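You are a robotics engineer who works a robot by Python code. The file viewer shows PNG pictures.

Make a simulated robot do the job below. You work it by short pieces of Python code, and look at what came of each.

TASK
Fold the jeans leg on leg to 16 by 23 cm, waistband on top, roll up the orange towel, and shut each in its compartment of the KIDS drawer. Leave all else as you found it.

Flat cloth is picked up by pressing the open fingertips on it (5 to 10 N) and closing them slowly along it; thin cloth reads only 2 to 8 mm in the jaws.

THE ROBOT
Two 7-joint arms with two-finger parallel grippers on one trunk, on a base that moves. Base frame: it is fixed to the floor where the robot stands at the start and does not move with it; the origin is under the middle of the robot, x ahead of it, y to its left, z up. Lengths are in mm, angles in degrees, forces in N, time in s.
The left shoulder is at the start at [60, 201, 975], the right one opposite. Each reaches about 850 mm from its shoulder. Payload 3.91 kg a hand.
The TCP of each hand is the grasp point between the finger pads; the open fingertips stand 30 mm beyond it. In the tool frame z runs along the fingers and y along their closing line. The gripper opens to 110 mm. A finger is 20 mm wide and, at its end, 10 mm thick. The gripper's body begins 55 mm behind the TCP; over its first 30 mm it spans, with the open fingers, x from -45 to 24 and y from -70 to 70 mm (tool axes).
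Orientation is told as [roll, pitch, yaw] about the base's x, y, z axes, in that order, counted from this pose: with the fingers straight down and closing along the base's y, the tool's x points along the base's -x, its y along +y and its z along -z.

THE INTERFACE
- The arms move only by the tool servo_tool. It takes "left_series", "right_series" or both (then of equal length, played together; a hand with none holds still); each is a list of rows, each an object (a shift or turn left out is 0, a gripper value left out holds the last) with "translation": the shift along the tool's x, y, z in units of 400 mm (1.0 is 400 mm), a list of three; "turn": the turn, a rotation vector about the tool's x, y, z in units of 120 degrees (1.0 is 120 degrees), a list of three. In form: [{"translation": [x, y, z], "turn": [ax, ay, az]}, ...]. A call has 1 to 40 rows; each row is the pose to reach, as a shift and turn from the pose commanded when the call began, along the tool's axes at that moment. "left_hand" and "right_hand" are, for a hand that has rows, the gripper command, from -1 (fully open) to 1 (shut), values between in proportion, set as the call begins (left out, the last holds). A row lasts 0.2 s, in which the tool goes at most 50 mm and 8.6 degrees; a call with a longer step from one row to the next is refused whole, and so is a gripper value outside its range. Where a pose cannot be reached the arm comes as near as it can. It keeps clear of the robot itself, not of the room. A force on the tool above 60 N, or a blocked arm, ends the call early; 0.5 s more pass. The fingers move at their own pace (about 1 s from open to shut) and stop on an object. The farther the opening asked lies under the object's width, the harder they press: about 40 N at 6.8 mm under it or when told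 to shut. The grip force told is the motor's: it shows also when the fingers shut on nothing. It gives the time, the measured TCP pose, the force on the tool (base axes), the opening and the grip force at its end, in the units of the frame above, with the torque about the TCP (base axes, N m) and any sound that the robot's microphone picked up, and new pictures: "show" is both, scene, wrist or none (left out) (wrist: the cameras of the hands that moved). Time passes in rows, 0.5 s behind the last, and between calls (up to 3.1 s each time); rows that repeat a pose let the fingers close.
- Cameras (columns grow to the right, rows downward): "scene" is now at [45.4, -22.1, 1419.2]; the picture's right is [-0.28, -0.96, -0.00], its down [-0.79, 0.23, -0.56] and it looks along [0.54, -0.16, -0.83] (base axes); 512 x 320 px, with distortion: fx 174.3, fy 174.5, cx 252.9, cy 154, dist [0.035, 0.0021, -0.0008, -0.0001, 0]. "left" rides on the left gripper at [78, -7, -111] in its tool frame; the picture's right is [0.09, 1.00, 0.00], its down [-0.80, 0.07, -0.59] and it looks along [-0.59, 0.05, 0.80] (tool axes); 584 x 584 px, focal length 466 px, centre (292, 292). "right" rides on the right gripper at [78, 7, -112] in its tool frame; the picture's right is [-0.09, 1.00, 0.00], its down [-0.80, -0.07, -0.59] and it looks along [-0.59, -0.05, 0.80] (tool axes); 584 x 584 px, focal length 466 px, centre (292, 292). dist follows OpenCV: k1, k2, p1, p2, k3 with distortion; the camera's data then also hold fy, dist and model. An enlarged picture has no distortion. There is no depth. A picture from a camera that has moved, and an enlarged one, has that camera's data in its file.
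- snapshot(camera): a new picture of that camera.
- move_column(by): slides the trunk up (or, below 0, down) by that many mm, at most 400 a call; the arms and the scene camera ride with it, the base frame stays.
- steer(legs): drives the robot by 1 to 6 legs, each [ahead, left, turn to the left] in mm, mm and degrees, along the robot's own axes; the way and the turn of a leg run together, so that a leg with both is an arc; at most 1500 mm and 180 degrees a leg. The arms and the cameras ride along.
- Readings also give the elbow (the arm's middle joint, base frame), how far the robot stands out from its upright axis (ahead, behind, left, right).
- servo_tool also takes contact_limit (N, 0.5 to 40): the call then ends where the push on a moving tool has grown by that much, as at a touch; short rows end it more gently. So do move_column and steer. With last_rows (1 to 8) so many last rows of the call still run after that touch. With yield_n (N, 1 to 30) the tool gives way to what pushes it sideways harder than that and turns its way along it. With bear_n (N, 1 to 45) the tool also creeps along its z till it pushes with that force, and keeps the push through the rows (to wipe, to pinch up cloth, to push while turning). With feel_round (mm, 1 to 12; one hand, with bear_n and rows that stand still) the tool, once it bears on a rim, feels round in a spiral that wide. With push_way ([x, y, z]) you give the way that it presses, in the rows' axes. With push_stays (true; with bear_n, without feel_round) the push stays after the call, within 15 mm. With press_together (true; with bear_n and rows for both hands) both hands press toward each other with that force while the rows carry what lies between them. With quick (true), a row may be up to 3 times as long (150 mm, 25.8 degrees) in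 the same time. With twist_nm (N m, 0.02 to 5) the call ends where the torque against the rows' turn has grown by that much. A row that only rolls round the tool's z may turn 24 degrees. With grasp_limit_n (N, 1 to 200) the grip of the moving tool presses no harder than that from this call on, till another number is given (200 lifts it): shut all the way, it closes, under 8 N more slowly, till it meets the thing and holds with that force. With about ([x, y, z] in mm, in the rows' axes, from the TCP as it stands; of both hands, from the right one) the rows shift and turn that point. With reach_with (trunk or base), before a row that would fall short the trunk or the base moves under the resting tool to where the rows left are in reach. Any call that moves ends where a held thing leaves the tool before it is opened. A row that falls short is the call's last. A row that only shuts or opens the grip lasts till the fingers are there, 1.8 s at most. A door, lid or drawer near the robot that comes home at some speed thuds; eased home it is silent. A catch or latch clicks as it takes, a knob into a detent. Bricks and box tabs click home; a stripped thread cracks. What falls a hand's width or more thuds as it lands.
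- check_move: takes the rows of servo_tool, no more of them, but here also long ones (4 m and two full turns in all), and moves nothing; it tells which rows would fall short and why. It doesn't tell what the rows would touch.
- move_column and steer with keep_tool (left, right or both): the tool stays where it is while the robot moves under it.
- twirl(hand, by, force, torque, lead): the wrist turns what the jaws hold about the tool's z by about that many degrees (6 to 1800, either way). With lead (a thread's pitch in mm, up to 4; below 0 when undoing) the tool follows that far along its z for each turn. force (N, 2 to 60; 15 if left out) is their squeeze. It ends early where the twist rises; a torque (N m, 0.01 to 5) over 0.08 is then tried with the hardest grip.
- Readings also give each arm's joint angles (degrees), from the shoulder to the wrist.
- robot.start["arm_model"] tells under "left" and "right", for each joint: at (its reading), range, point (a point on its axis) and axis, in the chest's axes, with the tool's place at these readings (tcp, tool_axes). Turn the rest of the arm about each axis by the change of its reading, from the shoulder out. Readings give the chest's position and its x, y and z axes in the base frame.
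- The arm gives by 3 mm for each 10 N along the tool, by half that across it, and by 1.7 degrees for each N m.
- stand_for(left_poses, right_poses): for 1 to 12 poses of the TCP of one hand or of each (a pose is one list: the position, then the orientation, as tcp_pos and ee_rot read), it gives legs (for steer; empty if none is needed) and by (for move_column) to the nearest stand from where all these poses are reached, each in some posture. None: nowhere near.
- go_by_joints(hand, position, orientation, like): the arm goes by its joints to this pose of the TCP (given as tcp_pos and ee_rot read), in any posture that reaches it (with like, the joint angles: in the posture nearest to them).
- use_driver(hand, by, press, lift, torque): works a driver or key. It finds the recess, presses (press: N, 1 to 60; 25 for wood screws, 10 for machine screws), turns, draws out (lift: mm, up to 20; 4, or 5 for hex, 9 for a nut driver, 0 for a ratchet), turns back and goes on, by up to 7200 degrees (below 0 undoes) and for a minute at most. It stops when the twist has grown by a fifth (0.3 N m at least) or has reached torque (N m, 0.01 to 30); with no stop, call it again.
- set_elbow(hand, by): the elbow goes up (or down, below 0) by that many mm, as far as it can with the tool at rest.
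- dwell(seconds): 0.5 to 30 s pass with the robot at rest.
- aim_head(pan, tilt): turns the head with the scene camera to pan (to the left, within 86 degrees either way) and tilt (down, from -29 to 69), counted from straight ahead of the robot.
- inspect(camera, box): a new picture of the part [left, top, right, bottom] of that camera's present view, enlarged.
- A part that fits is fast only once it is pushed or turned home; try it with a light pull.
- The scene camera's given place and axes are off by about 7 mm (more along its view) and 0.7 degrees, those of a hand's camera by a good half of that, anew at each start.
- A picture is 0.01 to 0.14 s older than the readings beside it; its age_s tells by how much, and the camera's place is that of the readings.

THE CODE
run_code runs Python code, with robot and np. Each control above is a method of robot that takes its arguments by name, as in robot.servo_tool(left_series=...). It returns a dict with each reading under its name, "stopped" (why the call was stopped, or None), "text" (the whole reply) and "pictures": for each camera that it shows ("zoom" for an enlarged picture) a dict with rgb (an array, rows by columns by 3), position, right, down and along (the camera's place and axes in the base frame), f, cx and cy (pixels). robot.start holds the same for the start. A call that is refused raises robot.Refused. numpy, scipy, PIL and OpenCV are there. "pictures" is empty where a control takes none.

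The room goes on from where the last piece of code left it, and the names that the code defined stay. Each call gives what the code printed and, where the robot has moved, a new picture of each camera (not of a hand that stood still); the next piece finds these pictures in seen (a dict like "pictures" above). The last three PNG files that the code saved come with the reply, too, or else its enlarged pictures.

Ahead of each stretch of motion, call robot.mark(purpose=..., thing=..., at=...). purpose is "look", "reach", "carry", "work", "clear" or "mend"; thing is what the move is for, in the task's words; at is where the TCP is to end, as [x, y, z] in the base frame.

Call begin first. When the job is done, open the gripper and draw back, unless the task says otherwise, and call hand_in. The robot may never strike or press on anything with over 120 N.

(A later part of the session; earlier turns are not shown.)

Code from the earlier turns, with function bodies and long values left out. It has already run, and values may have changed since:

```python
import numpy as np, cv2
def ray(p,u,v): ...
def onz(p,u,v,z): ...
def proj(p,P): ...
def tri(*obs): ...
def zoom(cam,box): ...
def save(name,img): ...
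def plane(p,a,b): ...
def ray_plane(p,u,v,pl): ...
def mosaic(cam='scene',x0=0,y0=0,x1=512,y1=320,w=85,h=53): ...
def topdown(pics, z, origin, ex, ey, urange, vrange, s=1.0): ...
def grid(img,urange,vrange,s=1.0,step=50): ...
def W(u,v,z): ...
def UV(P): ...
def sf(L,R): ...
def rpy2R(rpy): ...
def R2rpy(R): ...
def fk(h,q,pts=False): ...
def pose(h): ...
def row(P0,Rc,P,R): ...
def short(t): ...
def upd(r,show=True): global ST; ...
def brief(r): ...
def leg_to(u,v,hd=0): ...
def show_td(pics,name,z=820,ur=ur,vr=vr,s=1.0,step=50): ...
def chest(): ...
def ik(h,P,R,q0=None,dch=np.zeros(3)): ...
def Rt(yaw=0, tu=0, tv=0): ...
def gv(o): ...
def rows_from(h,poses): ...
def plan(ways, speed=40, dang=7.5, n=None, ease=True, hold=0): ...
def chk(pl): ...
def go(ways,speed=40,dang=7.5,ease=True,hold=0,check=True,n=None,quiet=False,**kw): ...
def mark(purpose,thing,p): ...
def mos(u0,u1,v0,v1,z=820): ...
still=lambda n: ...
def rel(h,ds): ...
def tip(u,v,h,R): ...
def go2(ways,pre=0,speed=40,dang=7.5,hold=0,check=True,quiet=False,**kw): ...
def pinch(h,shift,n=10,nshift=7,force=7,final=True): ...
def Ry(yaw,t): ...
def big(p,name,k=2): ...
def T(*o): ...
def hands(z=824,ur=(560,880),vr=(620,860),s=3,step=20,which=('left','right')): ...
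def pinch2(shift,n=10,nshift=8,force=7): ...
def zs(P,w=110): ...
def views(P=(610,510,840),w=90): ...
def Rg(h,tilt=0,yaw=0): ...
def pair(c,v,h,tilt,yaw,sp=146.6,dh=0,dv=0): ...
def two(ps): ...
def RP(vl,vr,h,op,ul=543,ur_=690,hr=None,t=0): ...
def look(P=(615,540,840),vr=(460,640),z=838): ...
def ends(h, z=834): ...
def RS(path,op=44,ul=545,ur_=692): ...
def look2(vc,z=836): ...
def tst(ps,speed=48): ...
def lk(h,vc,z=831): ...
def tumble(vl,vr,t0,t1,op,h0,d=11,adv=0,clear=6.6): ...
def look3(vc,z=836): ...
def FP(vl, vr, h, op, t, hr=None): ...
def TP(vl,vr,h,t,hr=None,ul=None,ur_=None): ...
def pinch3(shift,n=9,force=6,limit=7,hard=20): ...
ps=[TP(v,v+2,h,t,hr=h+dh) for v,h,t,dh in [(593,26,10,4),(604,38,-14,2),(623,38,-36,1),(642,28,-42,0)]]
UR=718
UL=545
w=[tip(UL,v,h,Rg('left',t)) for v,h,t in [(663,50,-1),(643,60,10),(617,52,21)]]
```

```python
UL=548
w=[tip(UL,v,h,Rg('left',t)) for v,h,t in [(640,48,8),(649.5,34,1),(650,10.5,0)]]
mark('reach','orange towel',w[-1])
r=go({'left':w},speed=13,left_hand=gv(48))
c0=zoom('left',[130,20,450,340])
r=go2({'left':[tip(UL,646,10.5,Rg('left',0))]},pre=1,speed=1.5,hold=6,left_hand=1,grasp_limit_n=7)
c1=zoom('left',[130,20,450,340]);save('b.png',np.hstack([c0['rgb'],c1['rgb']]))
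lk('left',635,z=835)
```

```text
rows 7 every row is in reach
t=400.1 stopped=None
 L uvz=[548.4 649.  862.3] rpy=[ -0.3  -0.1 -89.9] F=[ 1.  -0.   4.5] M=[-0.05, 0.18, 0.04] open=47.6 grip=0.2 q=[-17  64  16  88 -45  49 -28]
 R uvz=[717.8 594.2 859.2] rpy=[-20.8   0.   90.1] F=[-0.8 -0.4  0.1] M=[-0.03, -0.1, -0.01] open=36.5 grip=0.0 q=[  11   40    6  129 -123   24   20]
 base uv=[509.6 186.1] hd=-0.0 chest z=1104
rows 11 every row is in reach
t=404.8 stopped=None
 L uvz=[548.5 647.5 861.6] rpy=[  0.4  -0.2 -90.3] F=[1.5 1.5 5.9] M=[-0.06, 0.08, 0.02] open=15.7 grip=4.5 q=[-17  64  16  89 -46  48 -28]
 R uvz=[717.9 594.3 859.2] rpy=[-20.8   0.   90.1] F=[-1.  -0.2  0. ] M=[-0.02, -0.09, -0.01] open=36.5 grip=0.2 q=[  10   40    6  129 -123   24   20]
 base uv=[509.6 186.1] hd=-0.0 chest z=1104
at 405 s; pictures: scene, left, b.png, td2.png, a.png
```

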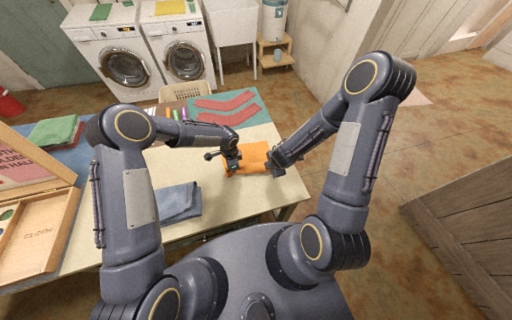

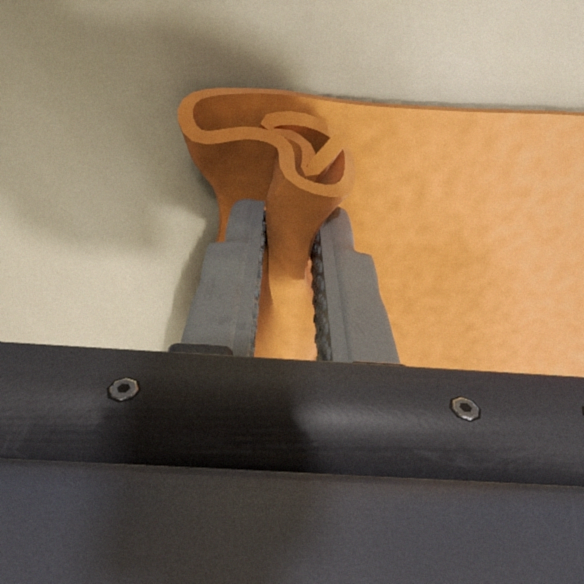

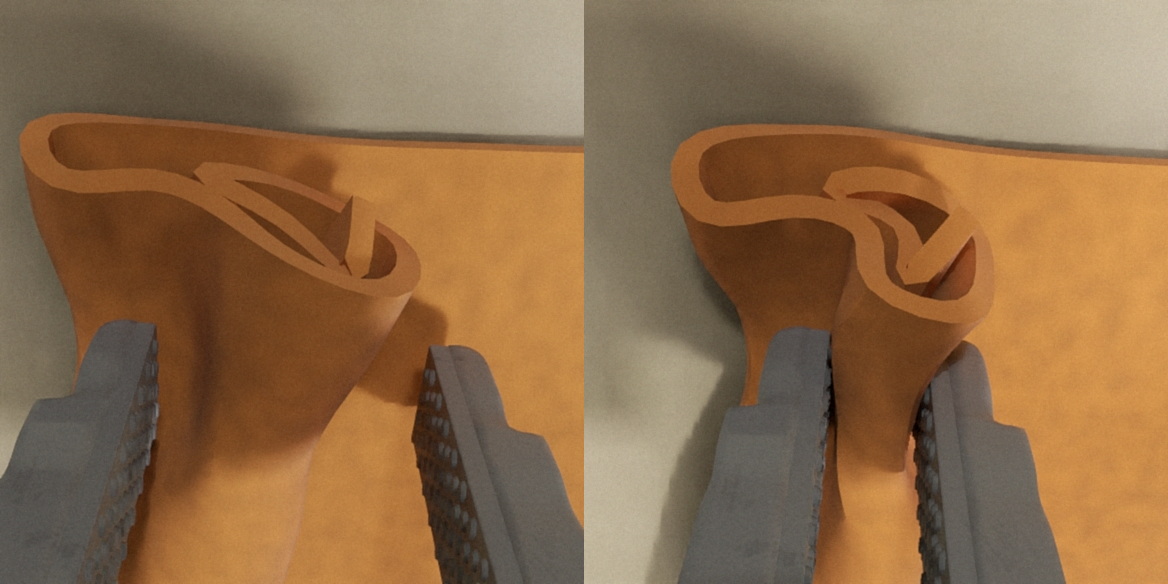

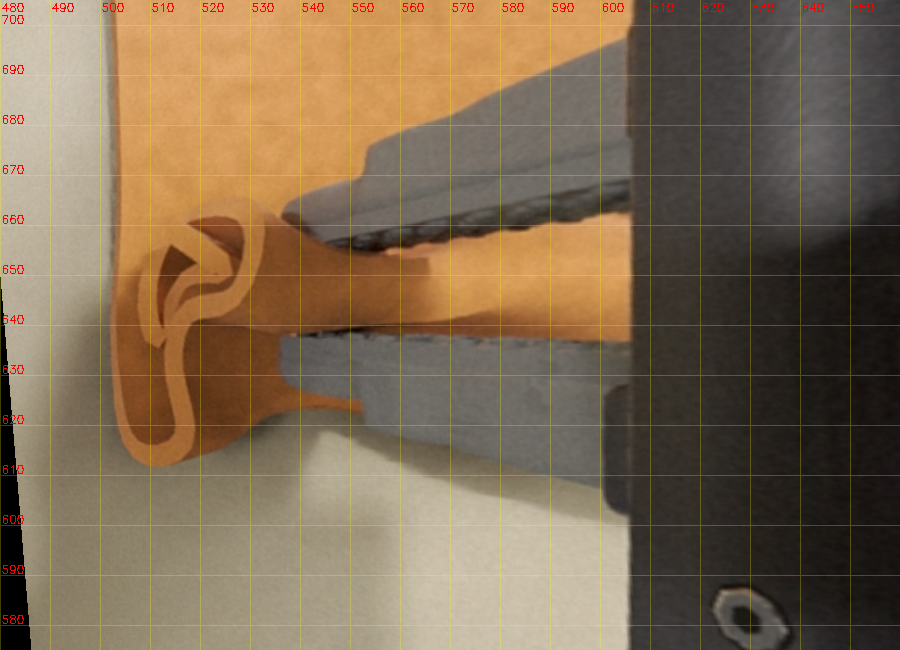

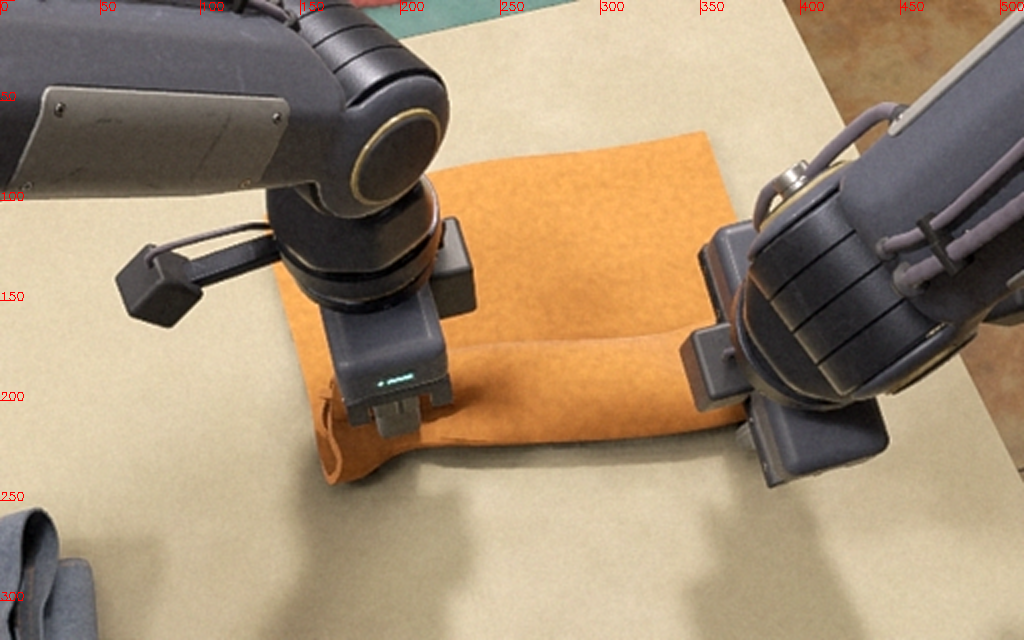

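```python
UR=713
w=[tip(u,v,h,Rg('right',t)) for u,v,h,t in [(717,604,30,19),(715,614,46,10),(UR,626,40,0)]]
mark('reach','orange towel',w[-1])
r=go2({'right':w},speed=14,right_hand=gv(47),left_hand=None) if False else go2({'right':w},speed=14,right_hand=gv(47))
lk('right',620,z=833)
b=zoom('right',[130,20,450,340]);save('b.png',b['rgb'])
```

```text
rows 6 every row is in reach
t=406.4 stopped=None
 L uvz=[548.3 647.4 861.5] rpy=[  0.4  -0.2 -90.3] F=[0.5 1.1 6.1] M=[-0.05, 0.09, 0.01] open=15.7 grip=4.8 q=[-17  64  16  89 -46  48 -28]
 R uvz=[712.9 626.1 890.1] rpy=[-0.2 -0.2 89.6] F=[-0.2 -0.2 -0.2] M=[-0.03, -0.03, 0.0] open=46.4 grip=0.0 q=[ 11  40  14 109 -47  41 -52]
 base uv=[509.6 186.1] hd=-0.1 chest z=1104
at 406 s; pictures: scene, right, td2.png, a.png, b.png
```

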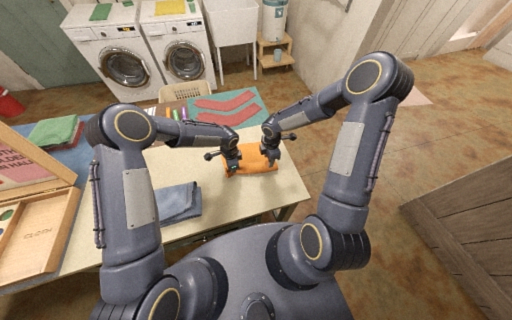

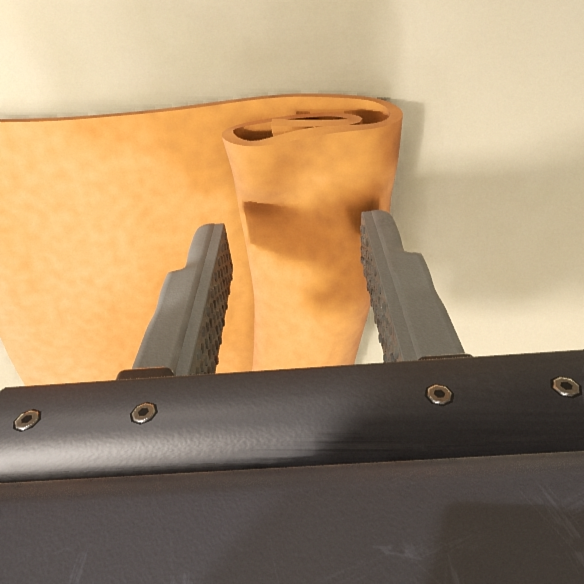

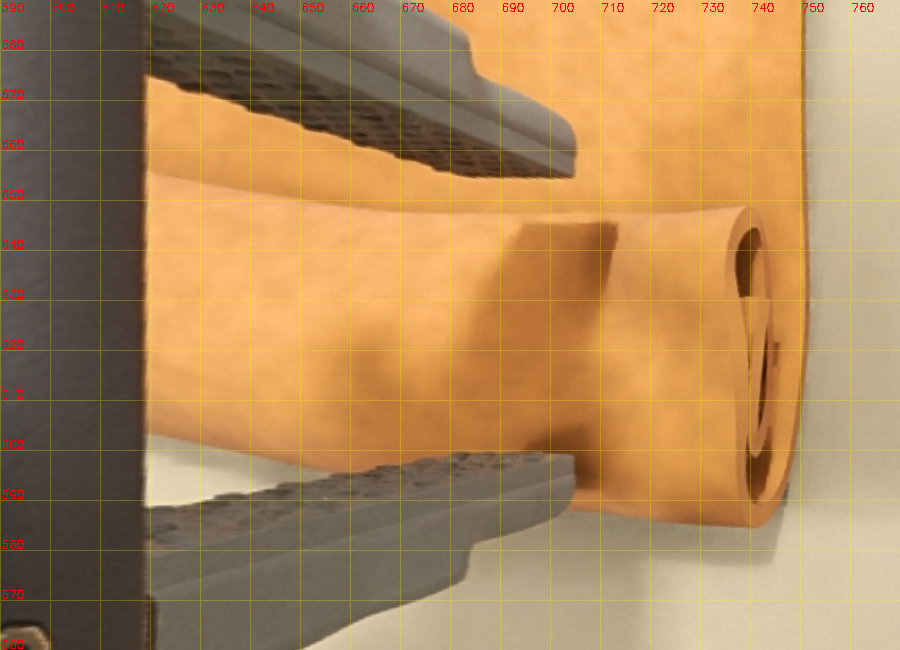

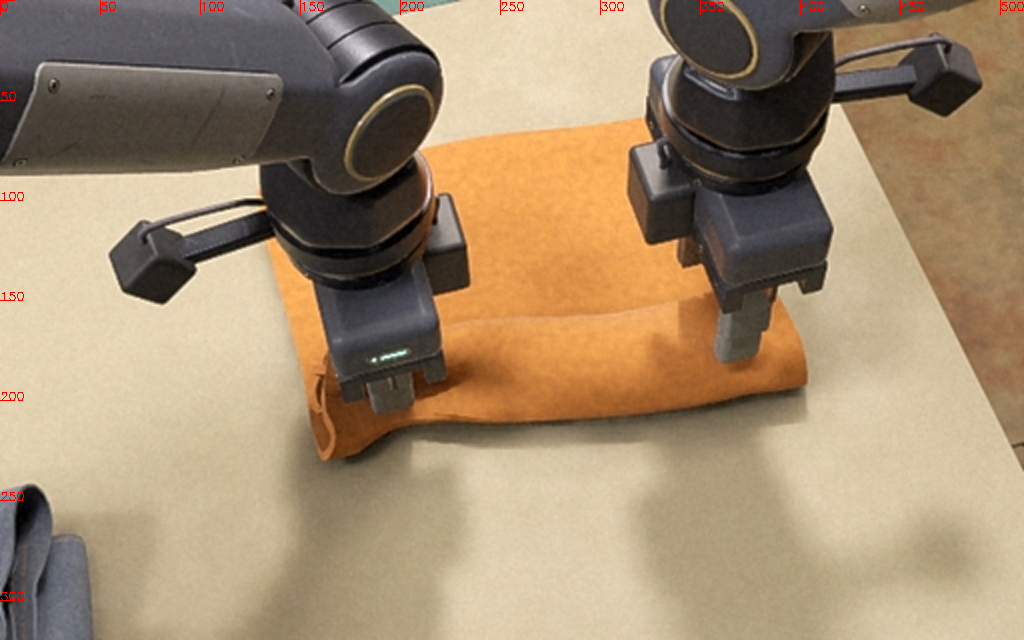

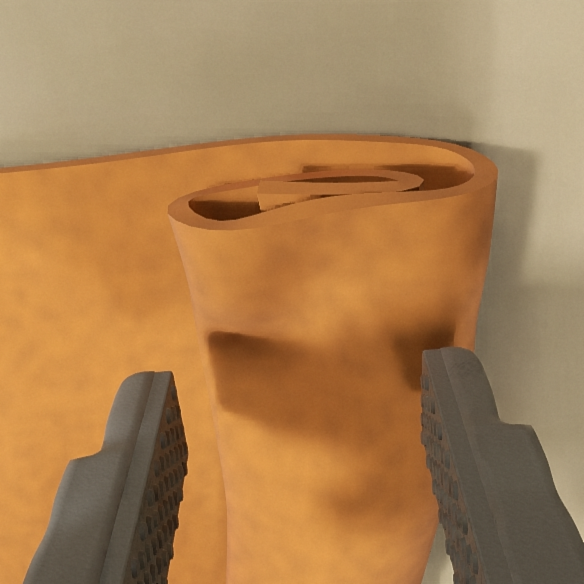

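```python
UR=714
w=[tip(UR,v,h,Rg('right',t)) for v,h,t in [(611,45,12),(602.5,36,19),(603,22,19),(604.5,10.8,19)]]
mark('reach','orange towel',w[-1])
r=go({'right':w},speed=12,right_hand=gv(40),quiet=True)
w=[tip(UL,v,h,Rg('left',t)) for v,h,t in [(643,18,-8),(633,23,-26),(623,24,-45)]]
mark('work','orange towel',w[-1])
r=go2({'left':w},pre=2,speed=8,dang=7.5,hold=1,left_hand=1,grasp_limit_n=15)
A,C,B=look3(620,z=836)
```

```text
rows 7 every row is in reach
rows 11 every row is in reach
t=410.6 stopped=None
 L uvz=[547.4 643.1 862.3] rpy=[-45.    0.1 -90. ] F=[1.  0.7 0. ] M=[0.04, 0.08, -0.07] open=11.6 grip=12.8 q=[-10  87  25  46 -22  99 -52]
 R uvz=[714.1 594.6 859.3] rpy=[-19.    0.3  90.2] F=[-0.5 -0.5  0.1] M=[-0.01, -0.09, -0.01] open=40.6 grip=0.0 q=[   2   40   -2  128 -120   19   21]
 base uv=[509.6 186.1] hd=-0.0 chest z=1105
at 411 s; pictures: scene, right, left, a.png, b.png, td2.png
```

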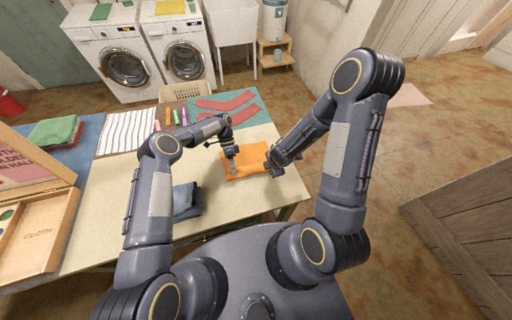

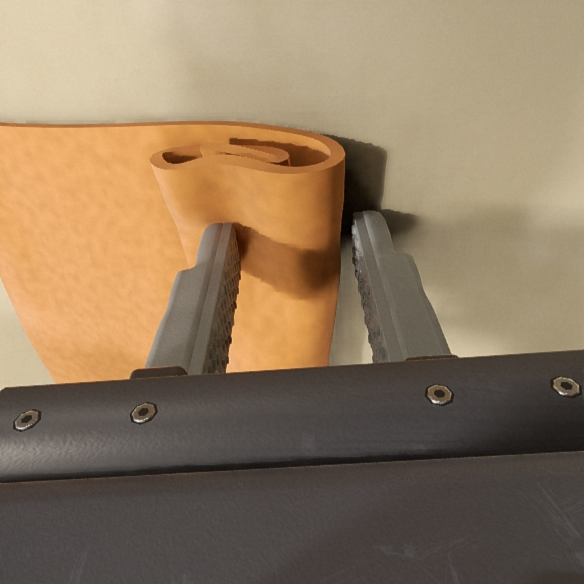

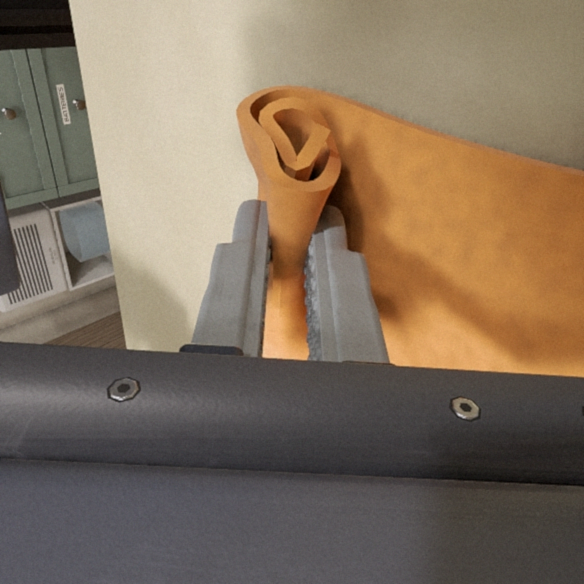

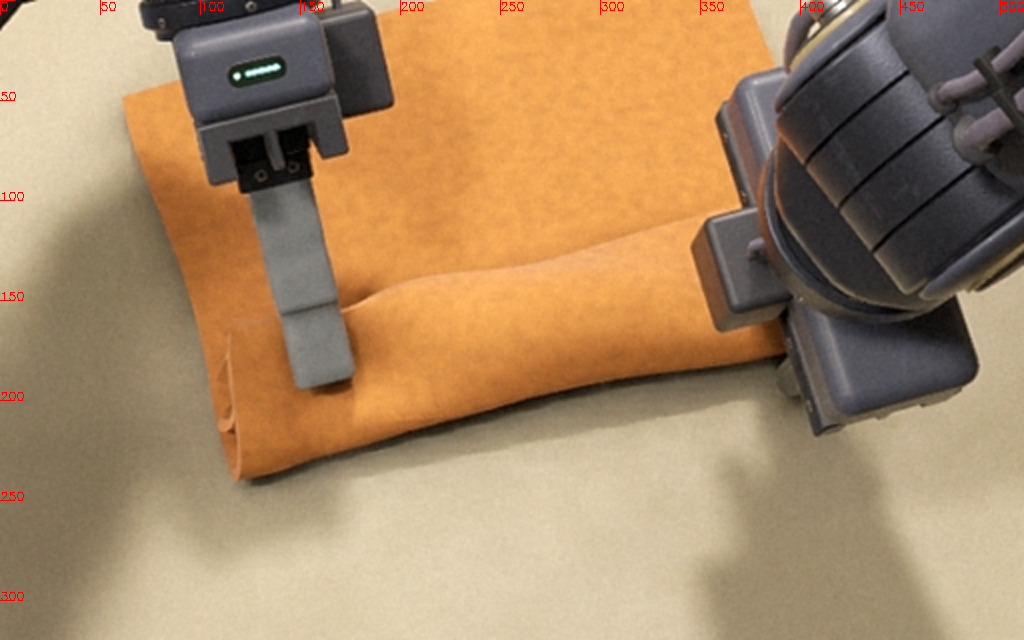

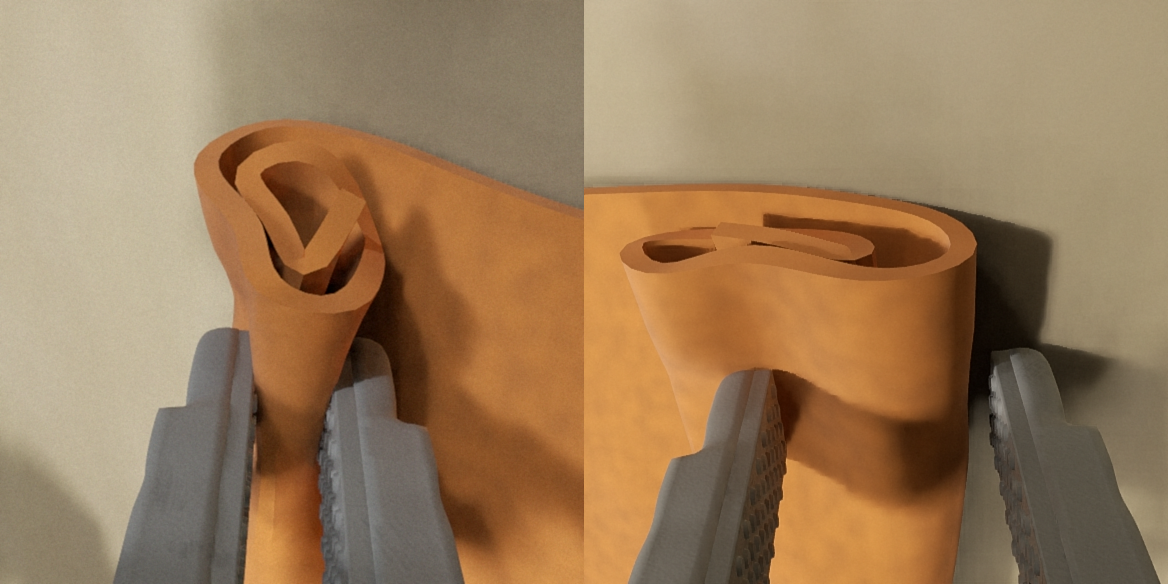

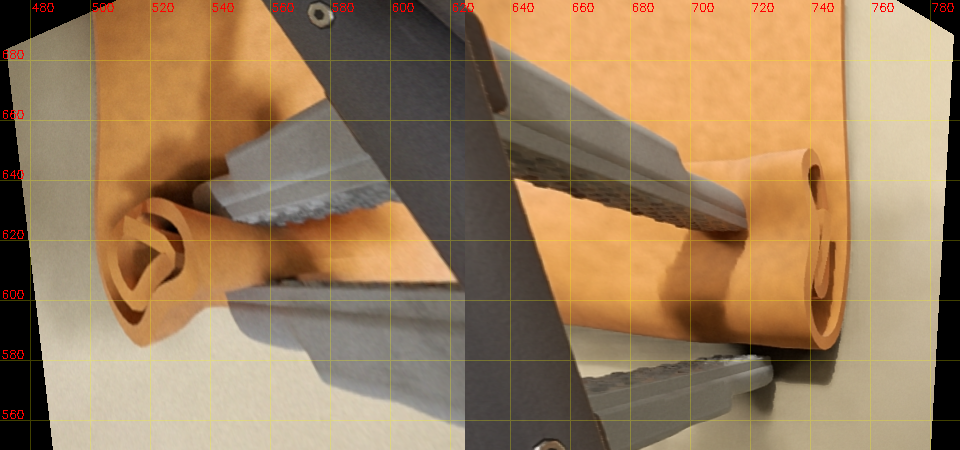

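```python
UR=714
w=[tip(UR,v,h,Rg('right',t)) for v,h,t in [(605,32,16),(620,48,2),(636,38,-17)]]
mark('reach','orange towel',w[-1])
r=go({'right':w},speed=14,right_hand=gv(36))
lk('right',620,z=833)
```

```text
rows 8 every row is in reach
t=412.7 stopped=None
 L uvz=[547.  643.4 862.8] rpy=[-44.9   0.1 -90. ] F=[0.9 0.5 0.1] M=[0.05, 0.07, -0.07] open=11.6 grip=12.3 q=[-10  86  25  46 -22  99 -52]
 R uvz=[713.8 644.7 885.9] rpy=[16.9 -0.3 89.9] F=[-0.3  0.2  0.2] M=[-0.04, 0.0, 0.02] open=35.4 grip=0.0 q=[ 10  50  13  91 -33  63 -66]
 base uv=[509.6 186.1] hd=-0.1 chest z=1105
at 413 s; pictures: scene, right, td2.png, a.png
```

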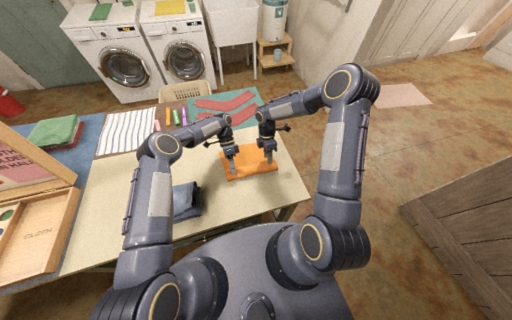

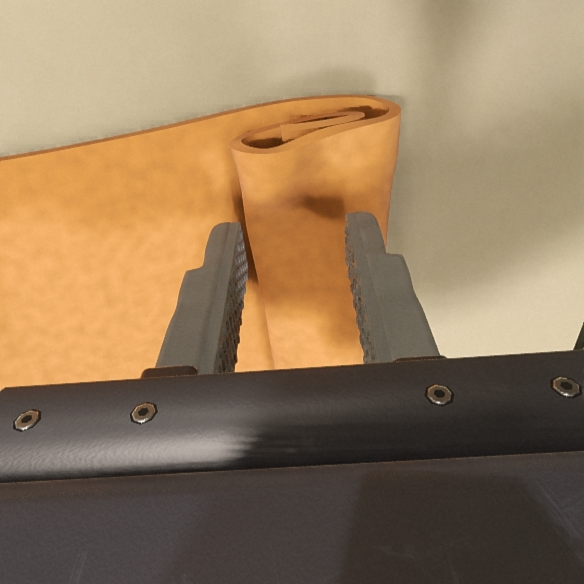

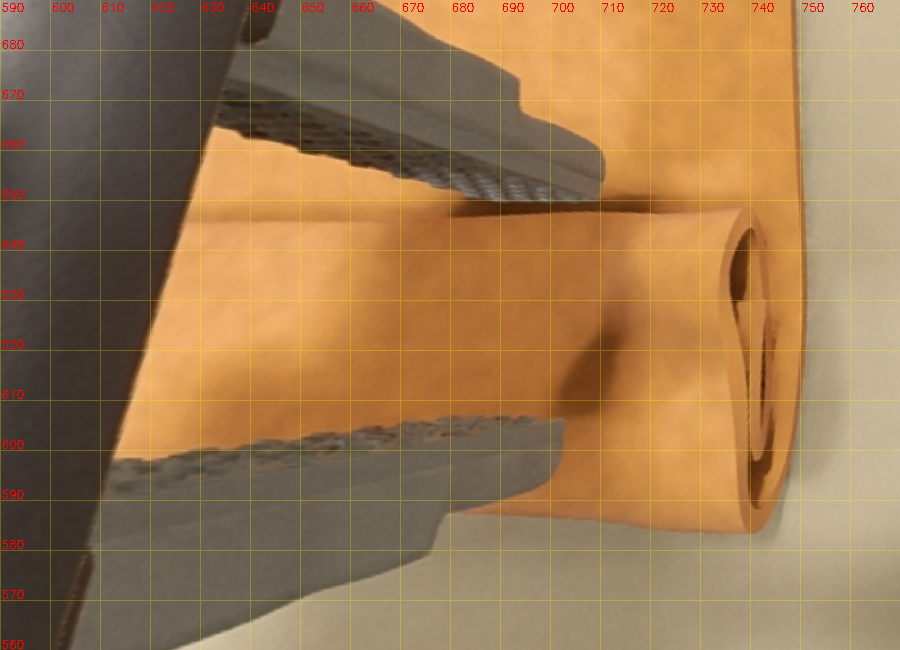

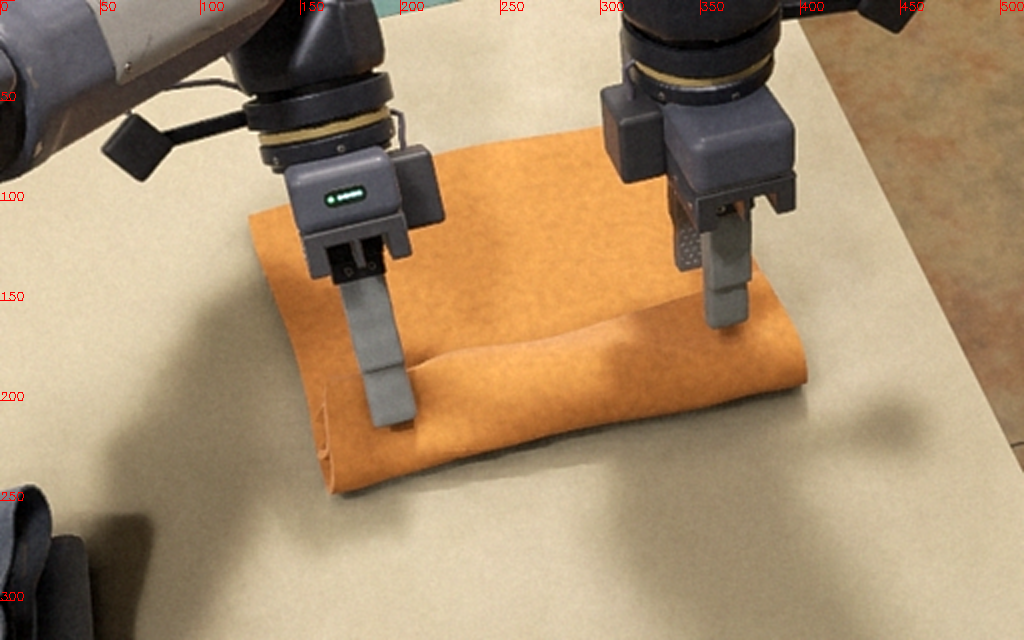

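```python
w=[tip(UR,v,h,Rg('right',t)) for v,h,t in [(634.5,26,-15),(633.3,13.8,-14)]]
mark('reach','orange towel',w[-1])
r=go({'right':w},speed=11,quiet=True)
r=go2({'right':[tip(UR,624.5,15.5,Rg('right',-14))]},pre=1,speed=1.4,hold=2,right_hand=1,grasp_limit_n=7)
w=[tip(UR,v,h,Rg('right',t)) for v,h,t in [(620,21,-22),(615,24,-34),(610,24,-45)]]
mark('work','orange towel',w[-1])
r=go2({'right':w},pre=2,speed=7,dang=7.5,hold=1,right_hand=1,grasp_limit_n=15)
A,C,B=look3(615,z=836)
```

```text
rows 4 every row is in reach
rows 11 every row is in reach
t=418.3 stopped=None
 L uvz=[546.9 643.5 862.7] rpy=[-44.9   0.1 -90. ] F=[0.9 0.4 0. ] M=[0.05, 0.07, -0.07] open=11.6 grip=12.7 q=[-10  87  25  46 -22  99 -52]
 R uvz=[713.2 631.4 864.8] rpy=[13.8 -0.2 89.9] F=[-0.3  1.4  2.4] M=[-0.06, 0.07, 0.03] open=5.5 grip=8.7 q=[ 10  50  11  96 -36  55 -63]
 base uv=[509.6 186.1] hd=-0.0 chest z=1105
rows 9 every row is in reach
t=420.4 stopped=None
 L uvz=[546.9 643.4 862.8] rpy=[-44.9   0.1 -90. ] F=[ 0.8  0.2 -0.1] M=[0.04, 0.06, -0.05] open=11.6 grip=12.5 q=[-10  86  25  47 -22  99 -52]
 R uvz=[714.8 631.1 865.2] rpy=[44.8 -0.1 90.1] F=[-0.6  1.   0.6] M=[-0.04, 0.0, 0.06] open=4.9 grip=13.1 q=[ 10  67  11  69 -25  92 -73]
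 base uv=[509.6 186.1] hd=-0.1 chest z=1105
at 420 s; pictures: scene, right, a.png, b.png, td2.png
```

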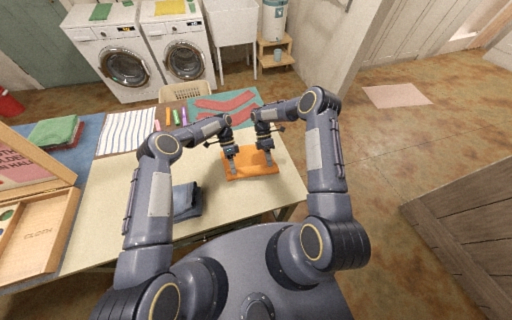

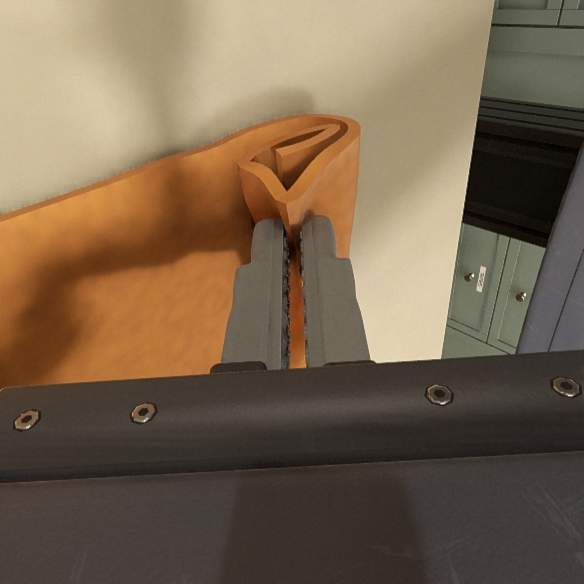

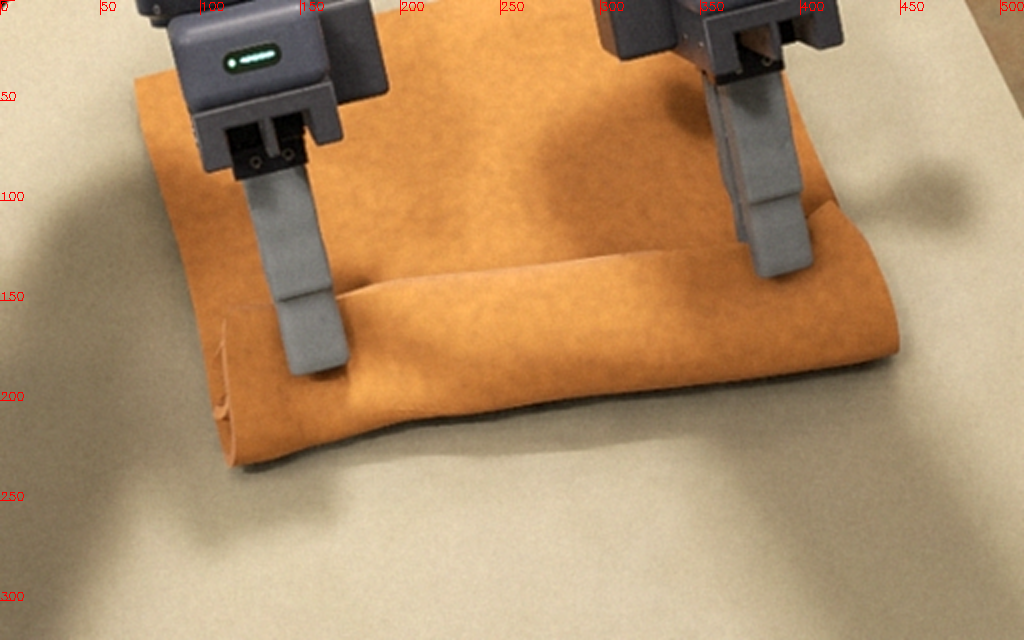

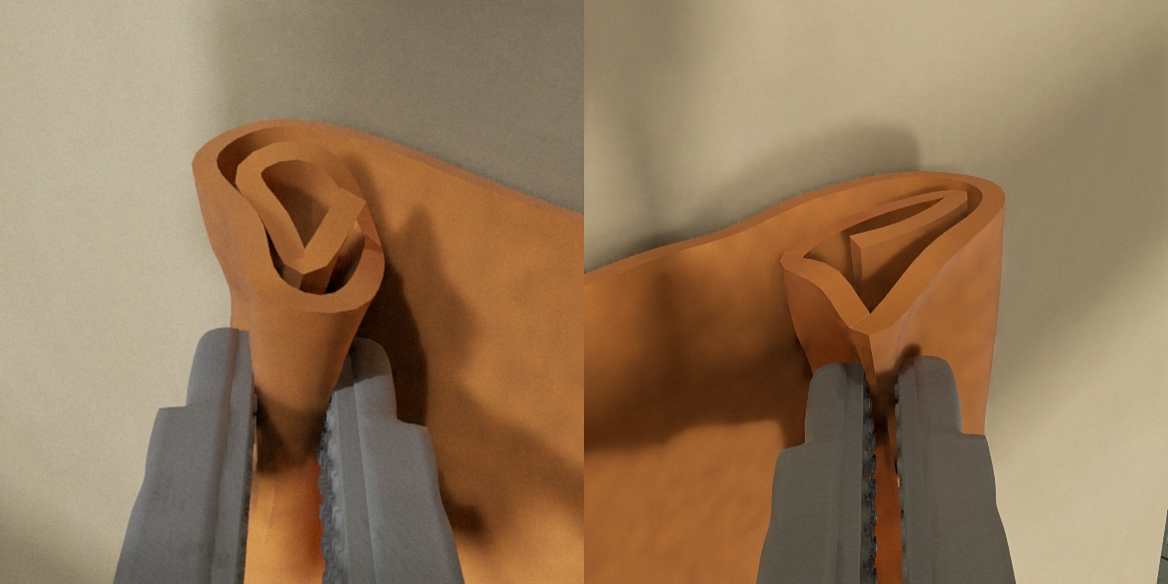

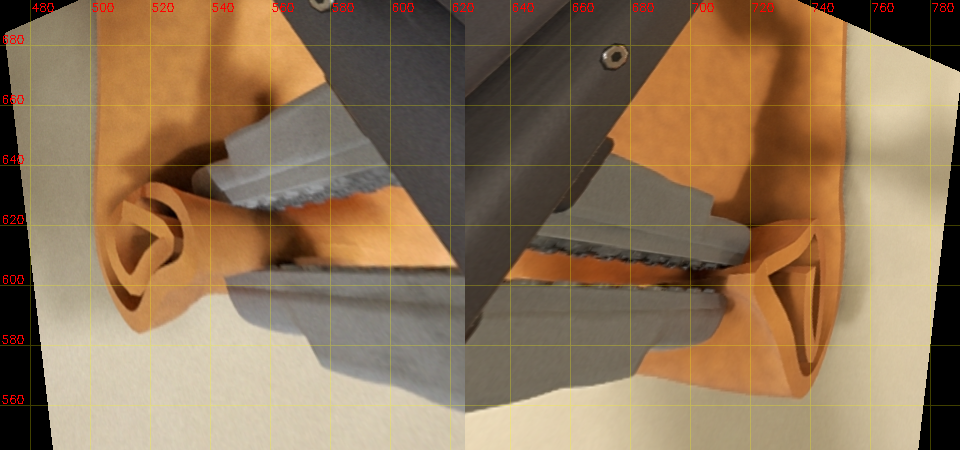

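```python
UR=716
w=[tip(714.5,610,27,Rg('right',-34)),tip(714.5,610,27,Rg('right',-22))]
mark('clear','orange towel',w[-1])
r=go({'right':w},speed=8,dang=8,quiet=True)
w=[tip(UR,v,h,Rg('right',t)) for v,h,t in [(618,32,-17),(620,52,-6),(604,58,8),(586,50,20)]]
mark('reach','orange towel',w[-1])
r=go2({'right':w},speed=15,dang=8,right_hand=gv(38),grasp_limit_n=200)
lk('right',600,z=834)
b=zoom('right',[130,20,450,340]);save('b.png',b['rgb'])
```

```text
rows 4 every row is in reach
rows 7 every row is in reach
t=423.5 stopped=None
 L uvz=[546.9 643.5 862.7] rpy=[-44.9   0.1 -90. ] F=[0.8 0.4 0. ] M=[0.05, 0.07, -0.08] open=11.6 grip=12.8 q=[-10  87  25  46 -22  99 -52]
 R uvz=[716.4 574.9 898.7] rpy=[-19.9   0.4  90.1] F=[-0.7 -0.3 -0.3] M=[-0.05, -0.08, -0.02] open=37.7 grip=0.0 q=[  -4   31   -6  134 -110   17   13]
 base uv=[509.6 186.1] hd=-0.1 chest z=1105
at 424 s; pictures: scene, right, td2.png, a.png, b.png
```

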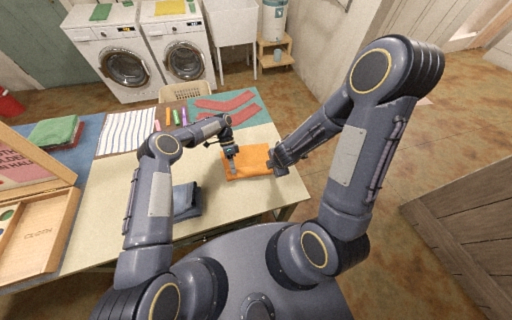

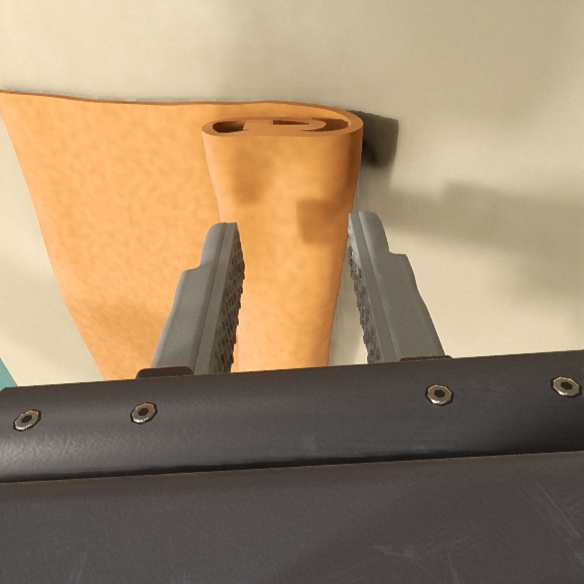

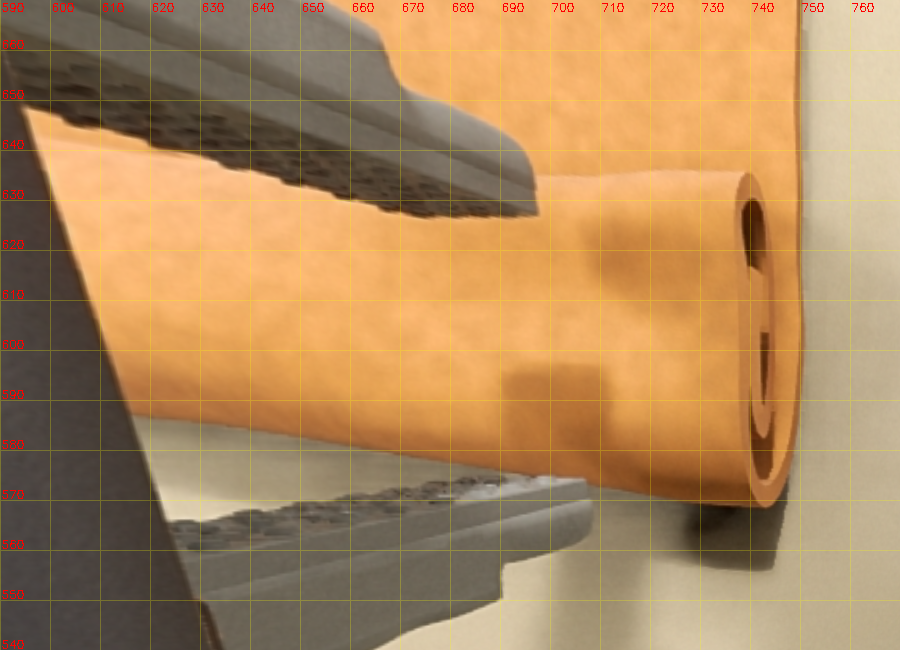

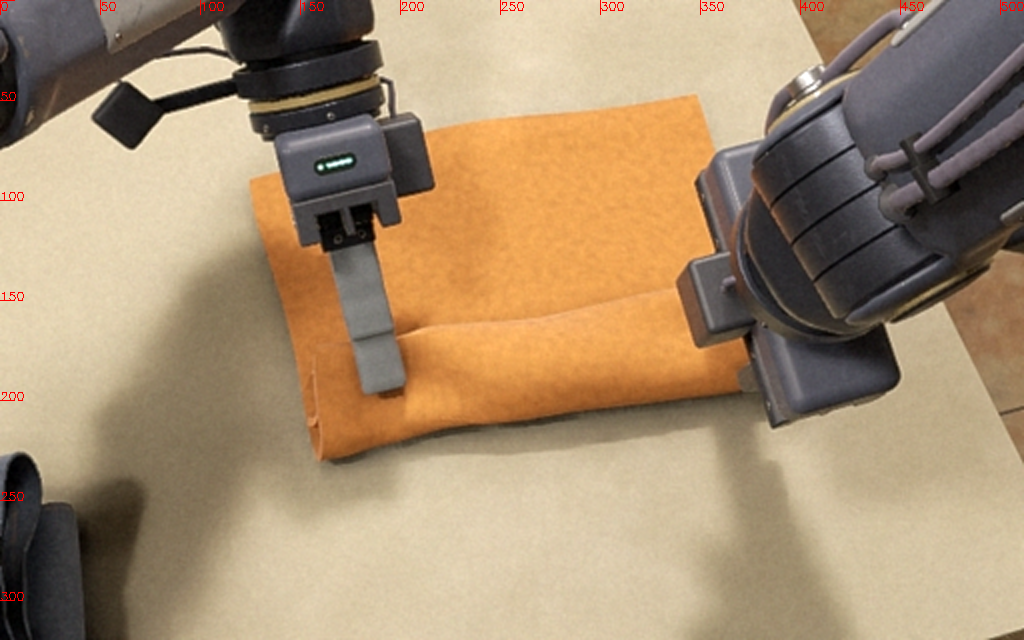

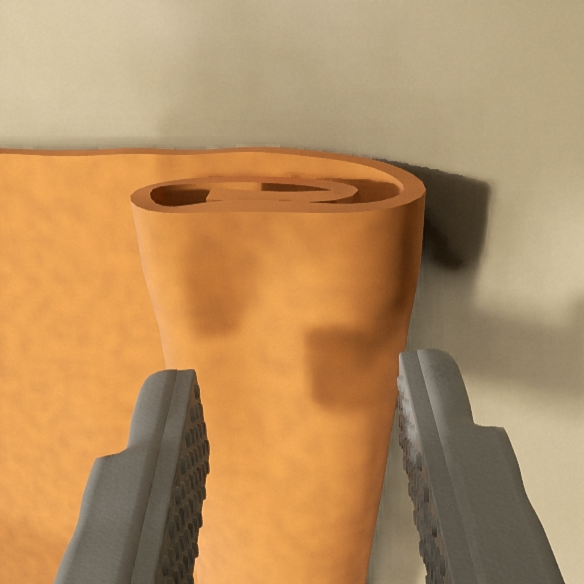

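```python
w=[tip(UR,v,h,Rg('right',19)) for v,h in [(586,38),(587,24),(589,10.8)]]
mark('reach','orange towel',w[-1])
r=go({'right':w},speed=12,right_hand=gv(40),quiet=True)
UL=545
w=[tip(547,v,h,Rg('left',t)) for v,h,t in [(623,25,-33),(623,25,-21)]]
mark('clear','orange towel',w[-1])
r=go({'left':w},speed=6,dang=8,quiet=True)
r=go({'left':[RP(619,619,27,44,547,UR,t=-10)[0]]},n=2,ease=False,hold=1,left_hand=gv(44),grasp_limit_n=200,quiet=True)
w=[tip(UL,v,h,Rg('left',t)) for v,h,t in [(641,52,-4),(628,62,10),(612,54,24)]]
mark('reach','orange towel',w[-1])
r=go({'left':w},speed=16,left_hand=gv(38))
lk('left',615,z=836)
b=zoom('left',[130,20,450,340]);save('b.png',b['rgb'])
```

```text
rows 5 every row is in reach
rows 4 every row is in reach
rows 3 every row is in reach
rows 7 every row is in reach
t=429.0 stopped=None
 L uvz=[545.  599.1 900.5] rpy=[ 23.9   0.  -90.1] F=[-0.1  0.3  0.1] M=[-0.02, 0.04, 0.01] open=37.4 grip=0.1 q=[-43  53  -5 113 -76  27  19]
 R uvz=[715.9 579.8 858.7] rpy=[-18.9  -0.4  90.1] F=[-0.5 -0.3  0.1] M=[-0.02, -0.08, -0.01] open=40.9 grip=0.0 q=[   6   40    1  131 -124   21   24]
 base uv=[509.6 186.1] hd=-0.0 chest z=1105
at 429 s; pictures: scene, right, left, td2.png, a.png, b.png
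```

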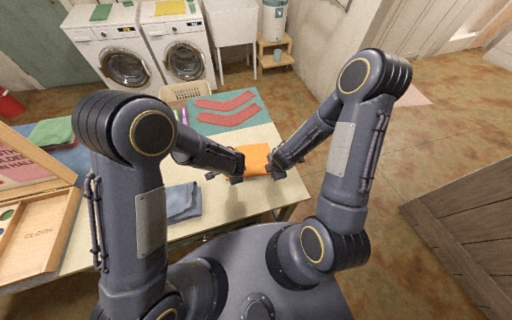

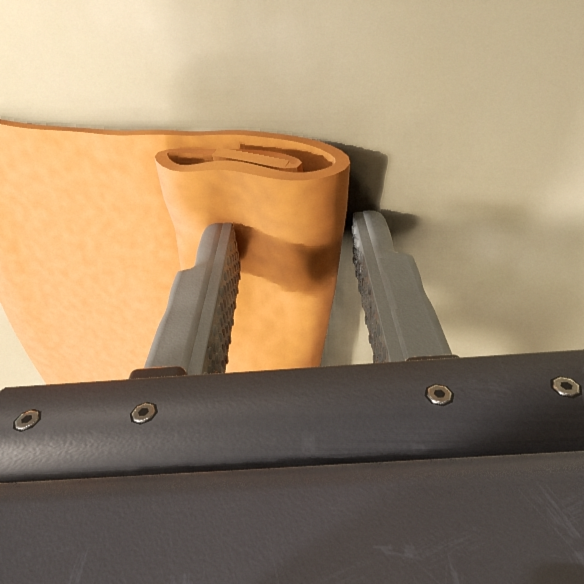

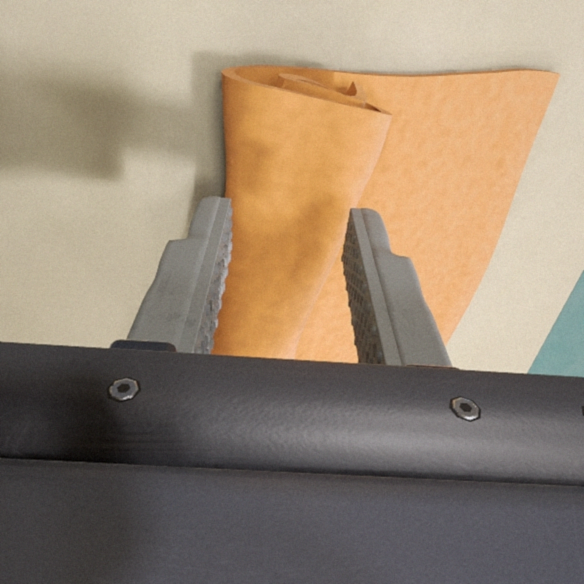

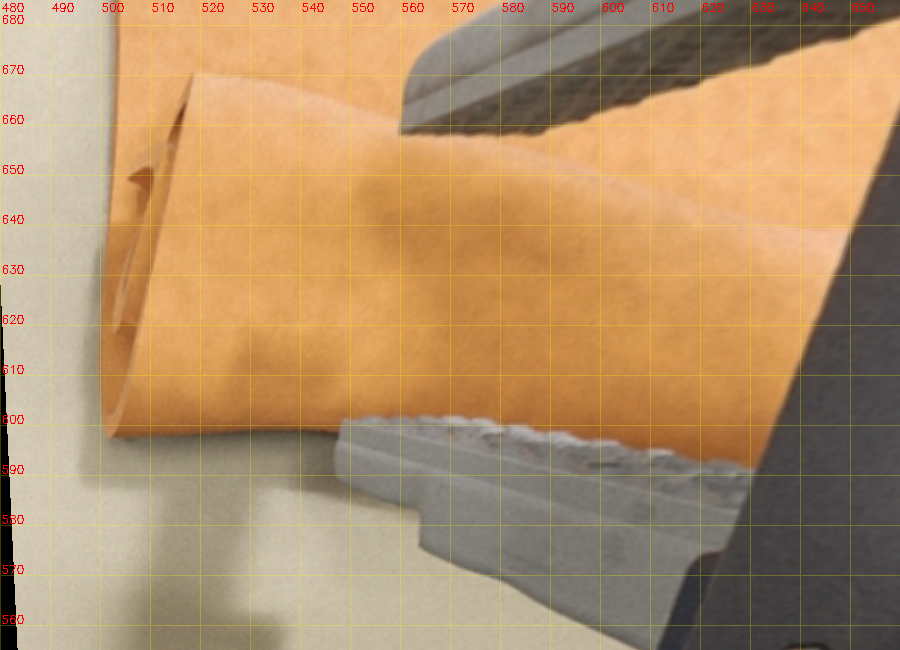

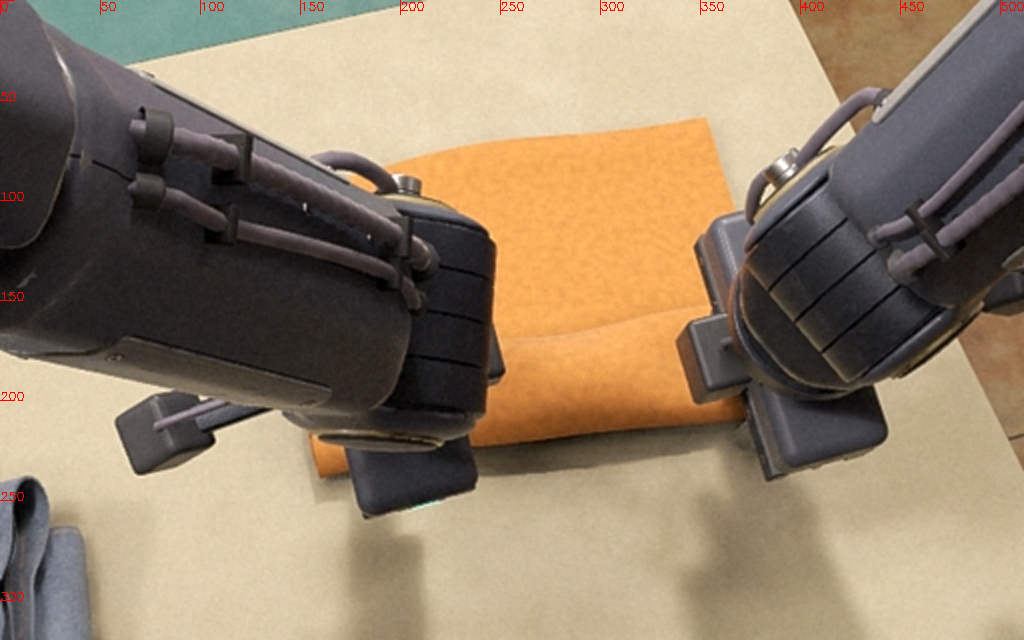

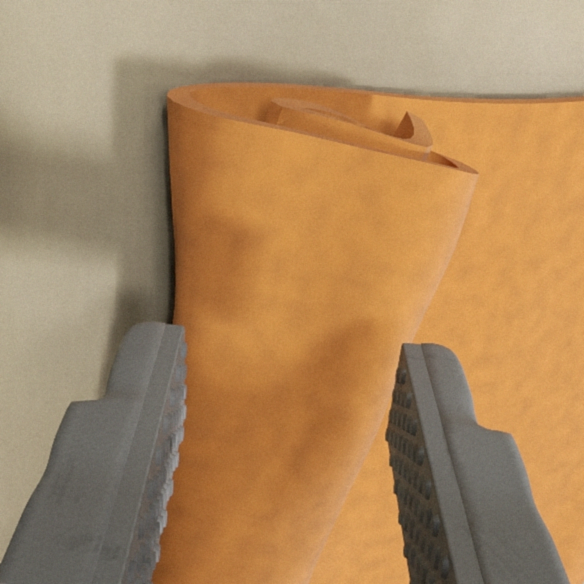

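```python
ps=[(tip(546,618,58,Rg('left',20)),tip(716,592,42,Rg('right',17))),
    (tip(548,665,66,Rg('left',8)),tip(708,650,64,Rg('right',8))),
    (tip(550,722,52,Rg('left',-2.8)),tip(698,730,52,Rg('right',-2.8)))]
mark('mend','orange towel',ps[-1][1])
r=go(two(ps),speed=24,left_hand=gv(50),right_hand=gv(50))
H=hands(z=824,ur=(470,790),vr=(680,800),s=3.2,step=10)
a=zs((625,680,830),100);big(a,'a.png')
```

```text
rows 9 every row is in reach
t=431.4 stopped=None
 L uvz=[549.4 723.6 903.1] rpy=[ -2.6   0.1 -89.8] F=[-0.1  0.4 -0.4] M=[-0.01, 0.08, 0.01] open=50.5 grip=0.0 q=[-15  68  19  68 -39  64 -42]
 R uvz=[697.2 730.7 902.9] rpy=[ 2.7  0.1 89.8] F=[-0.3 -0.2  0. ] M=[-0.03, -0.01, 0.0] open=49.9 grip=0.2 q=[  6  52  13  82 -37  57 -64]
 base uv=[509.6 186.1] hd=-0.1 chest z=1105
at 431 s; pictures: scene, right, left, td2.png, td3.png, a.png
```

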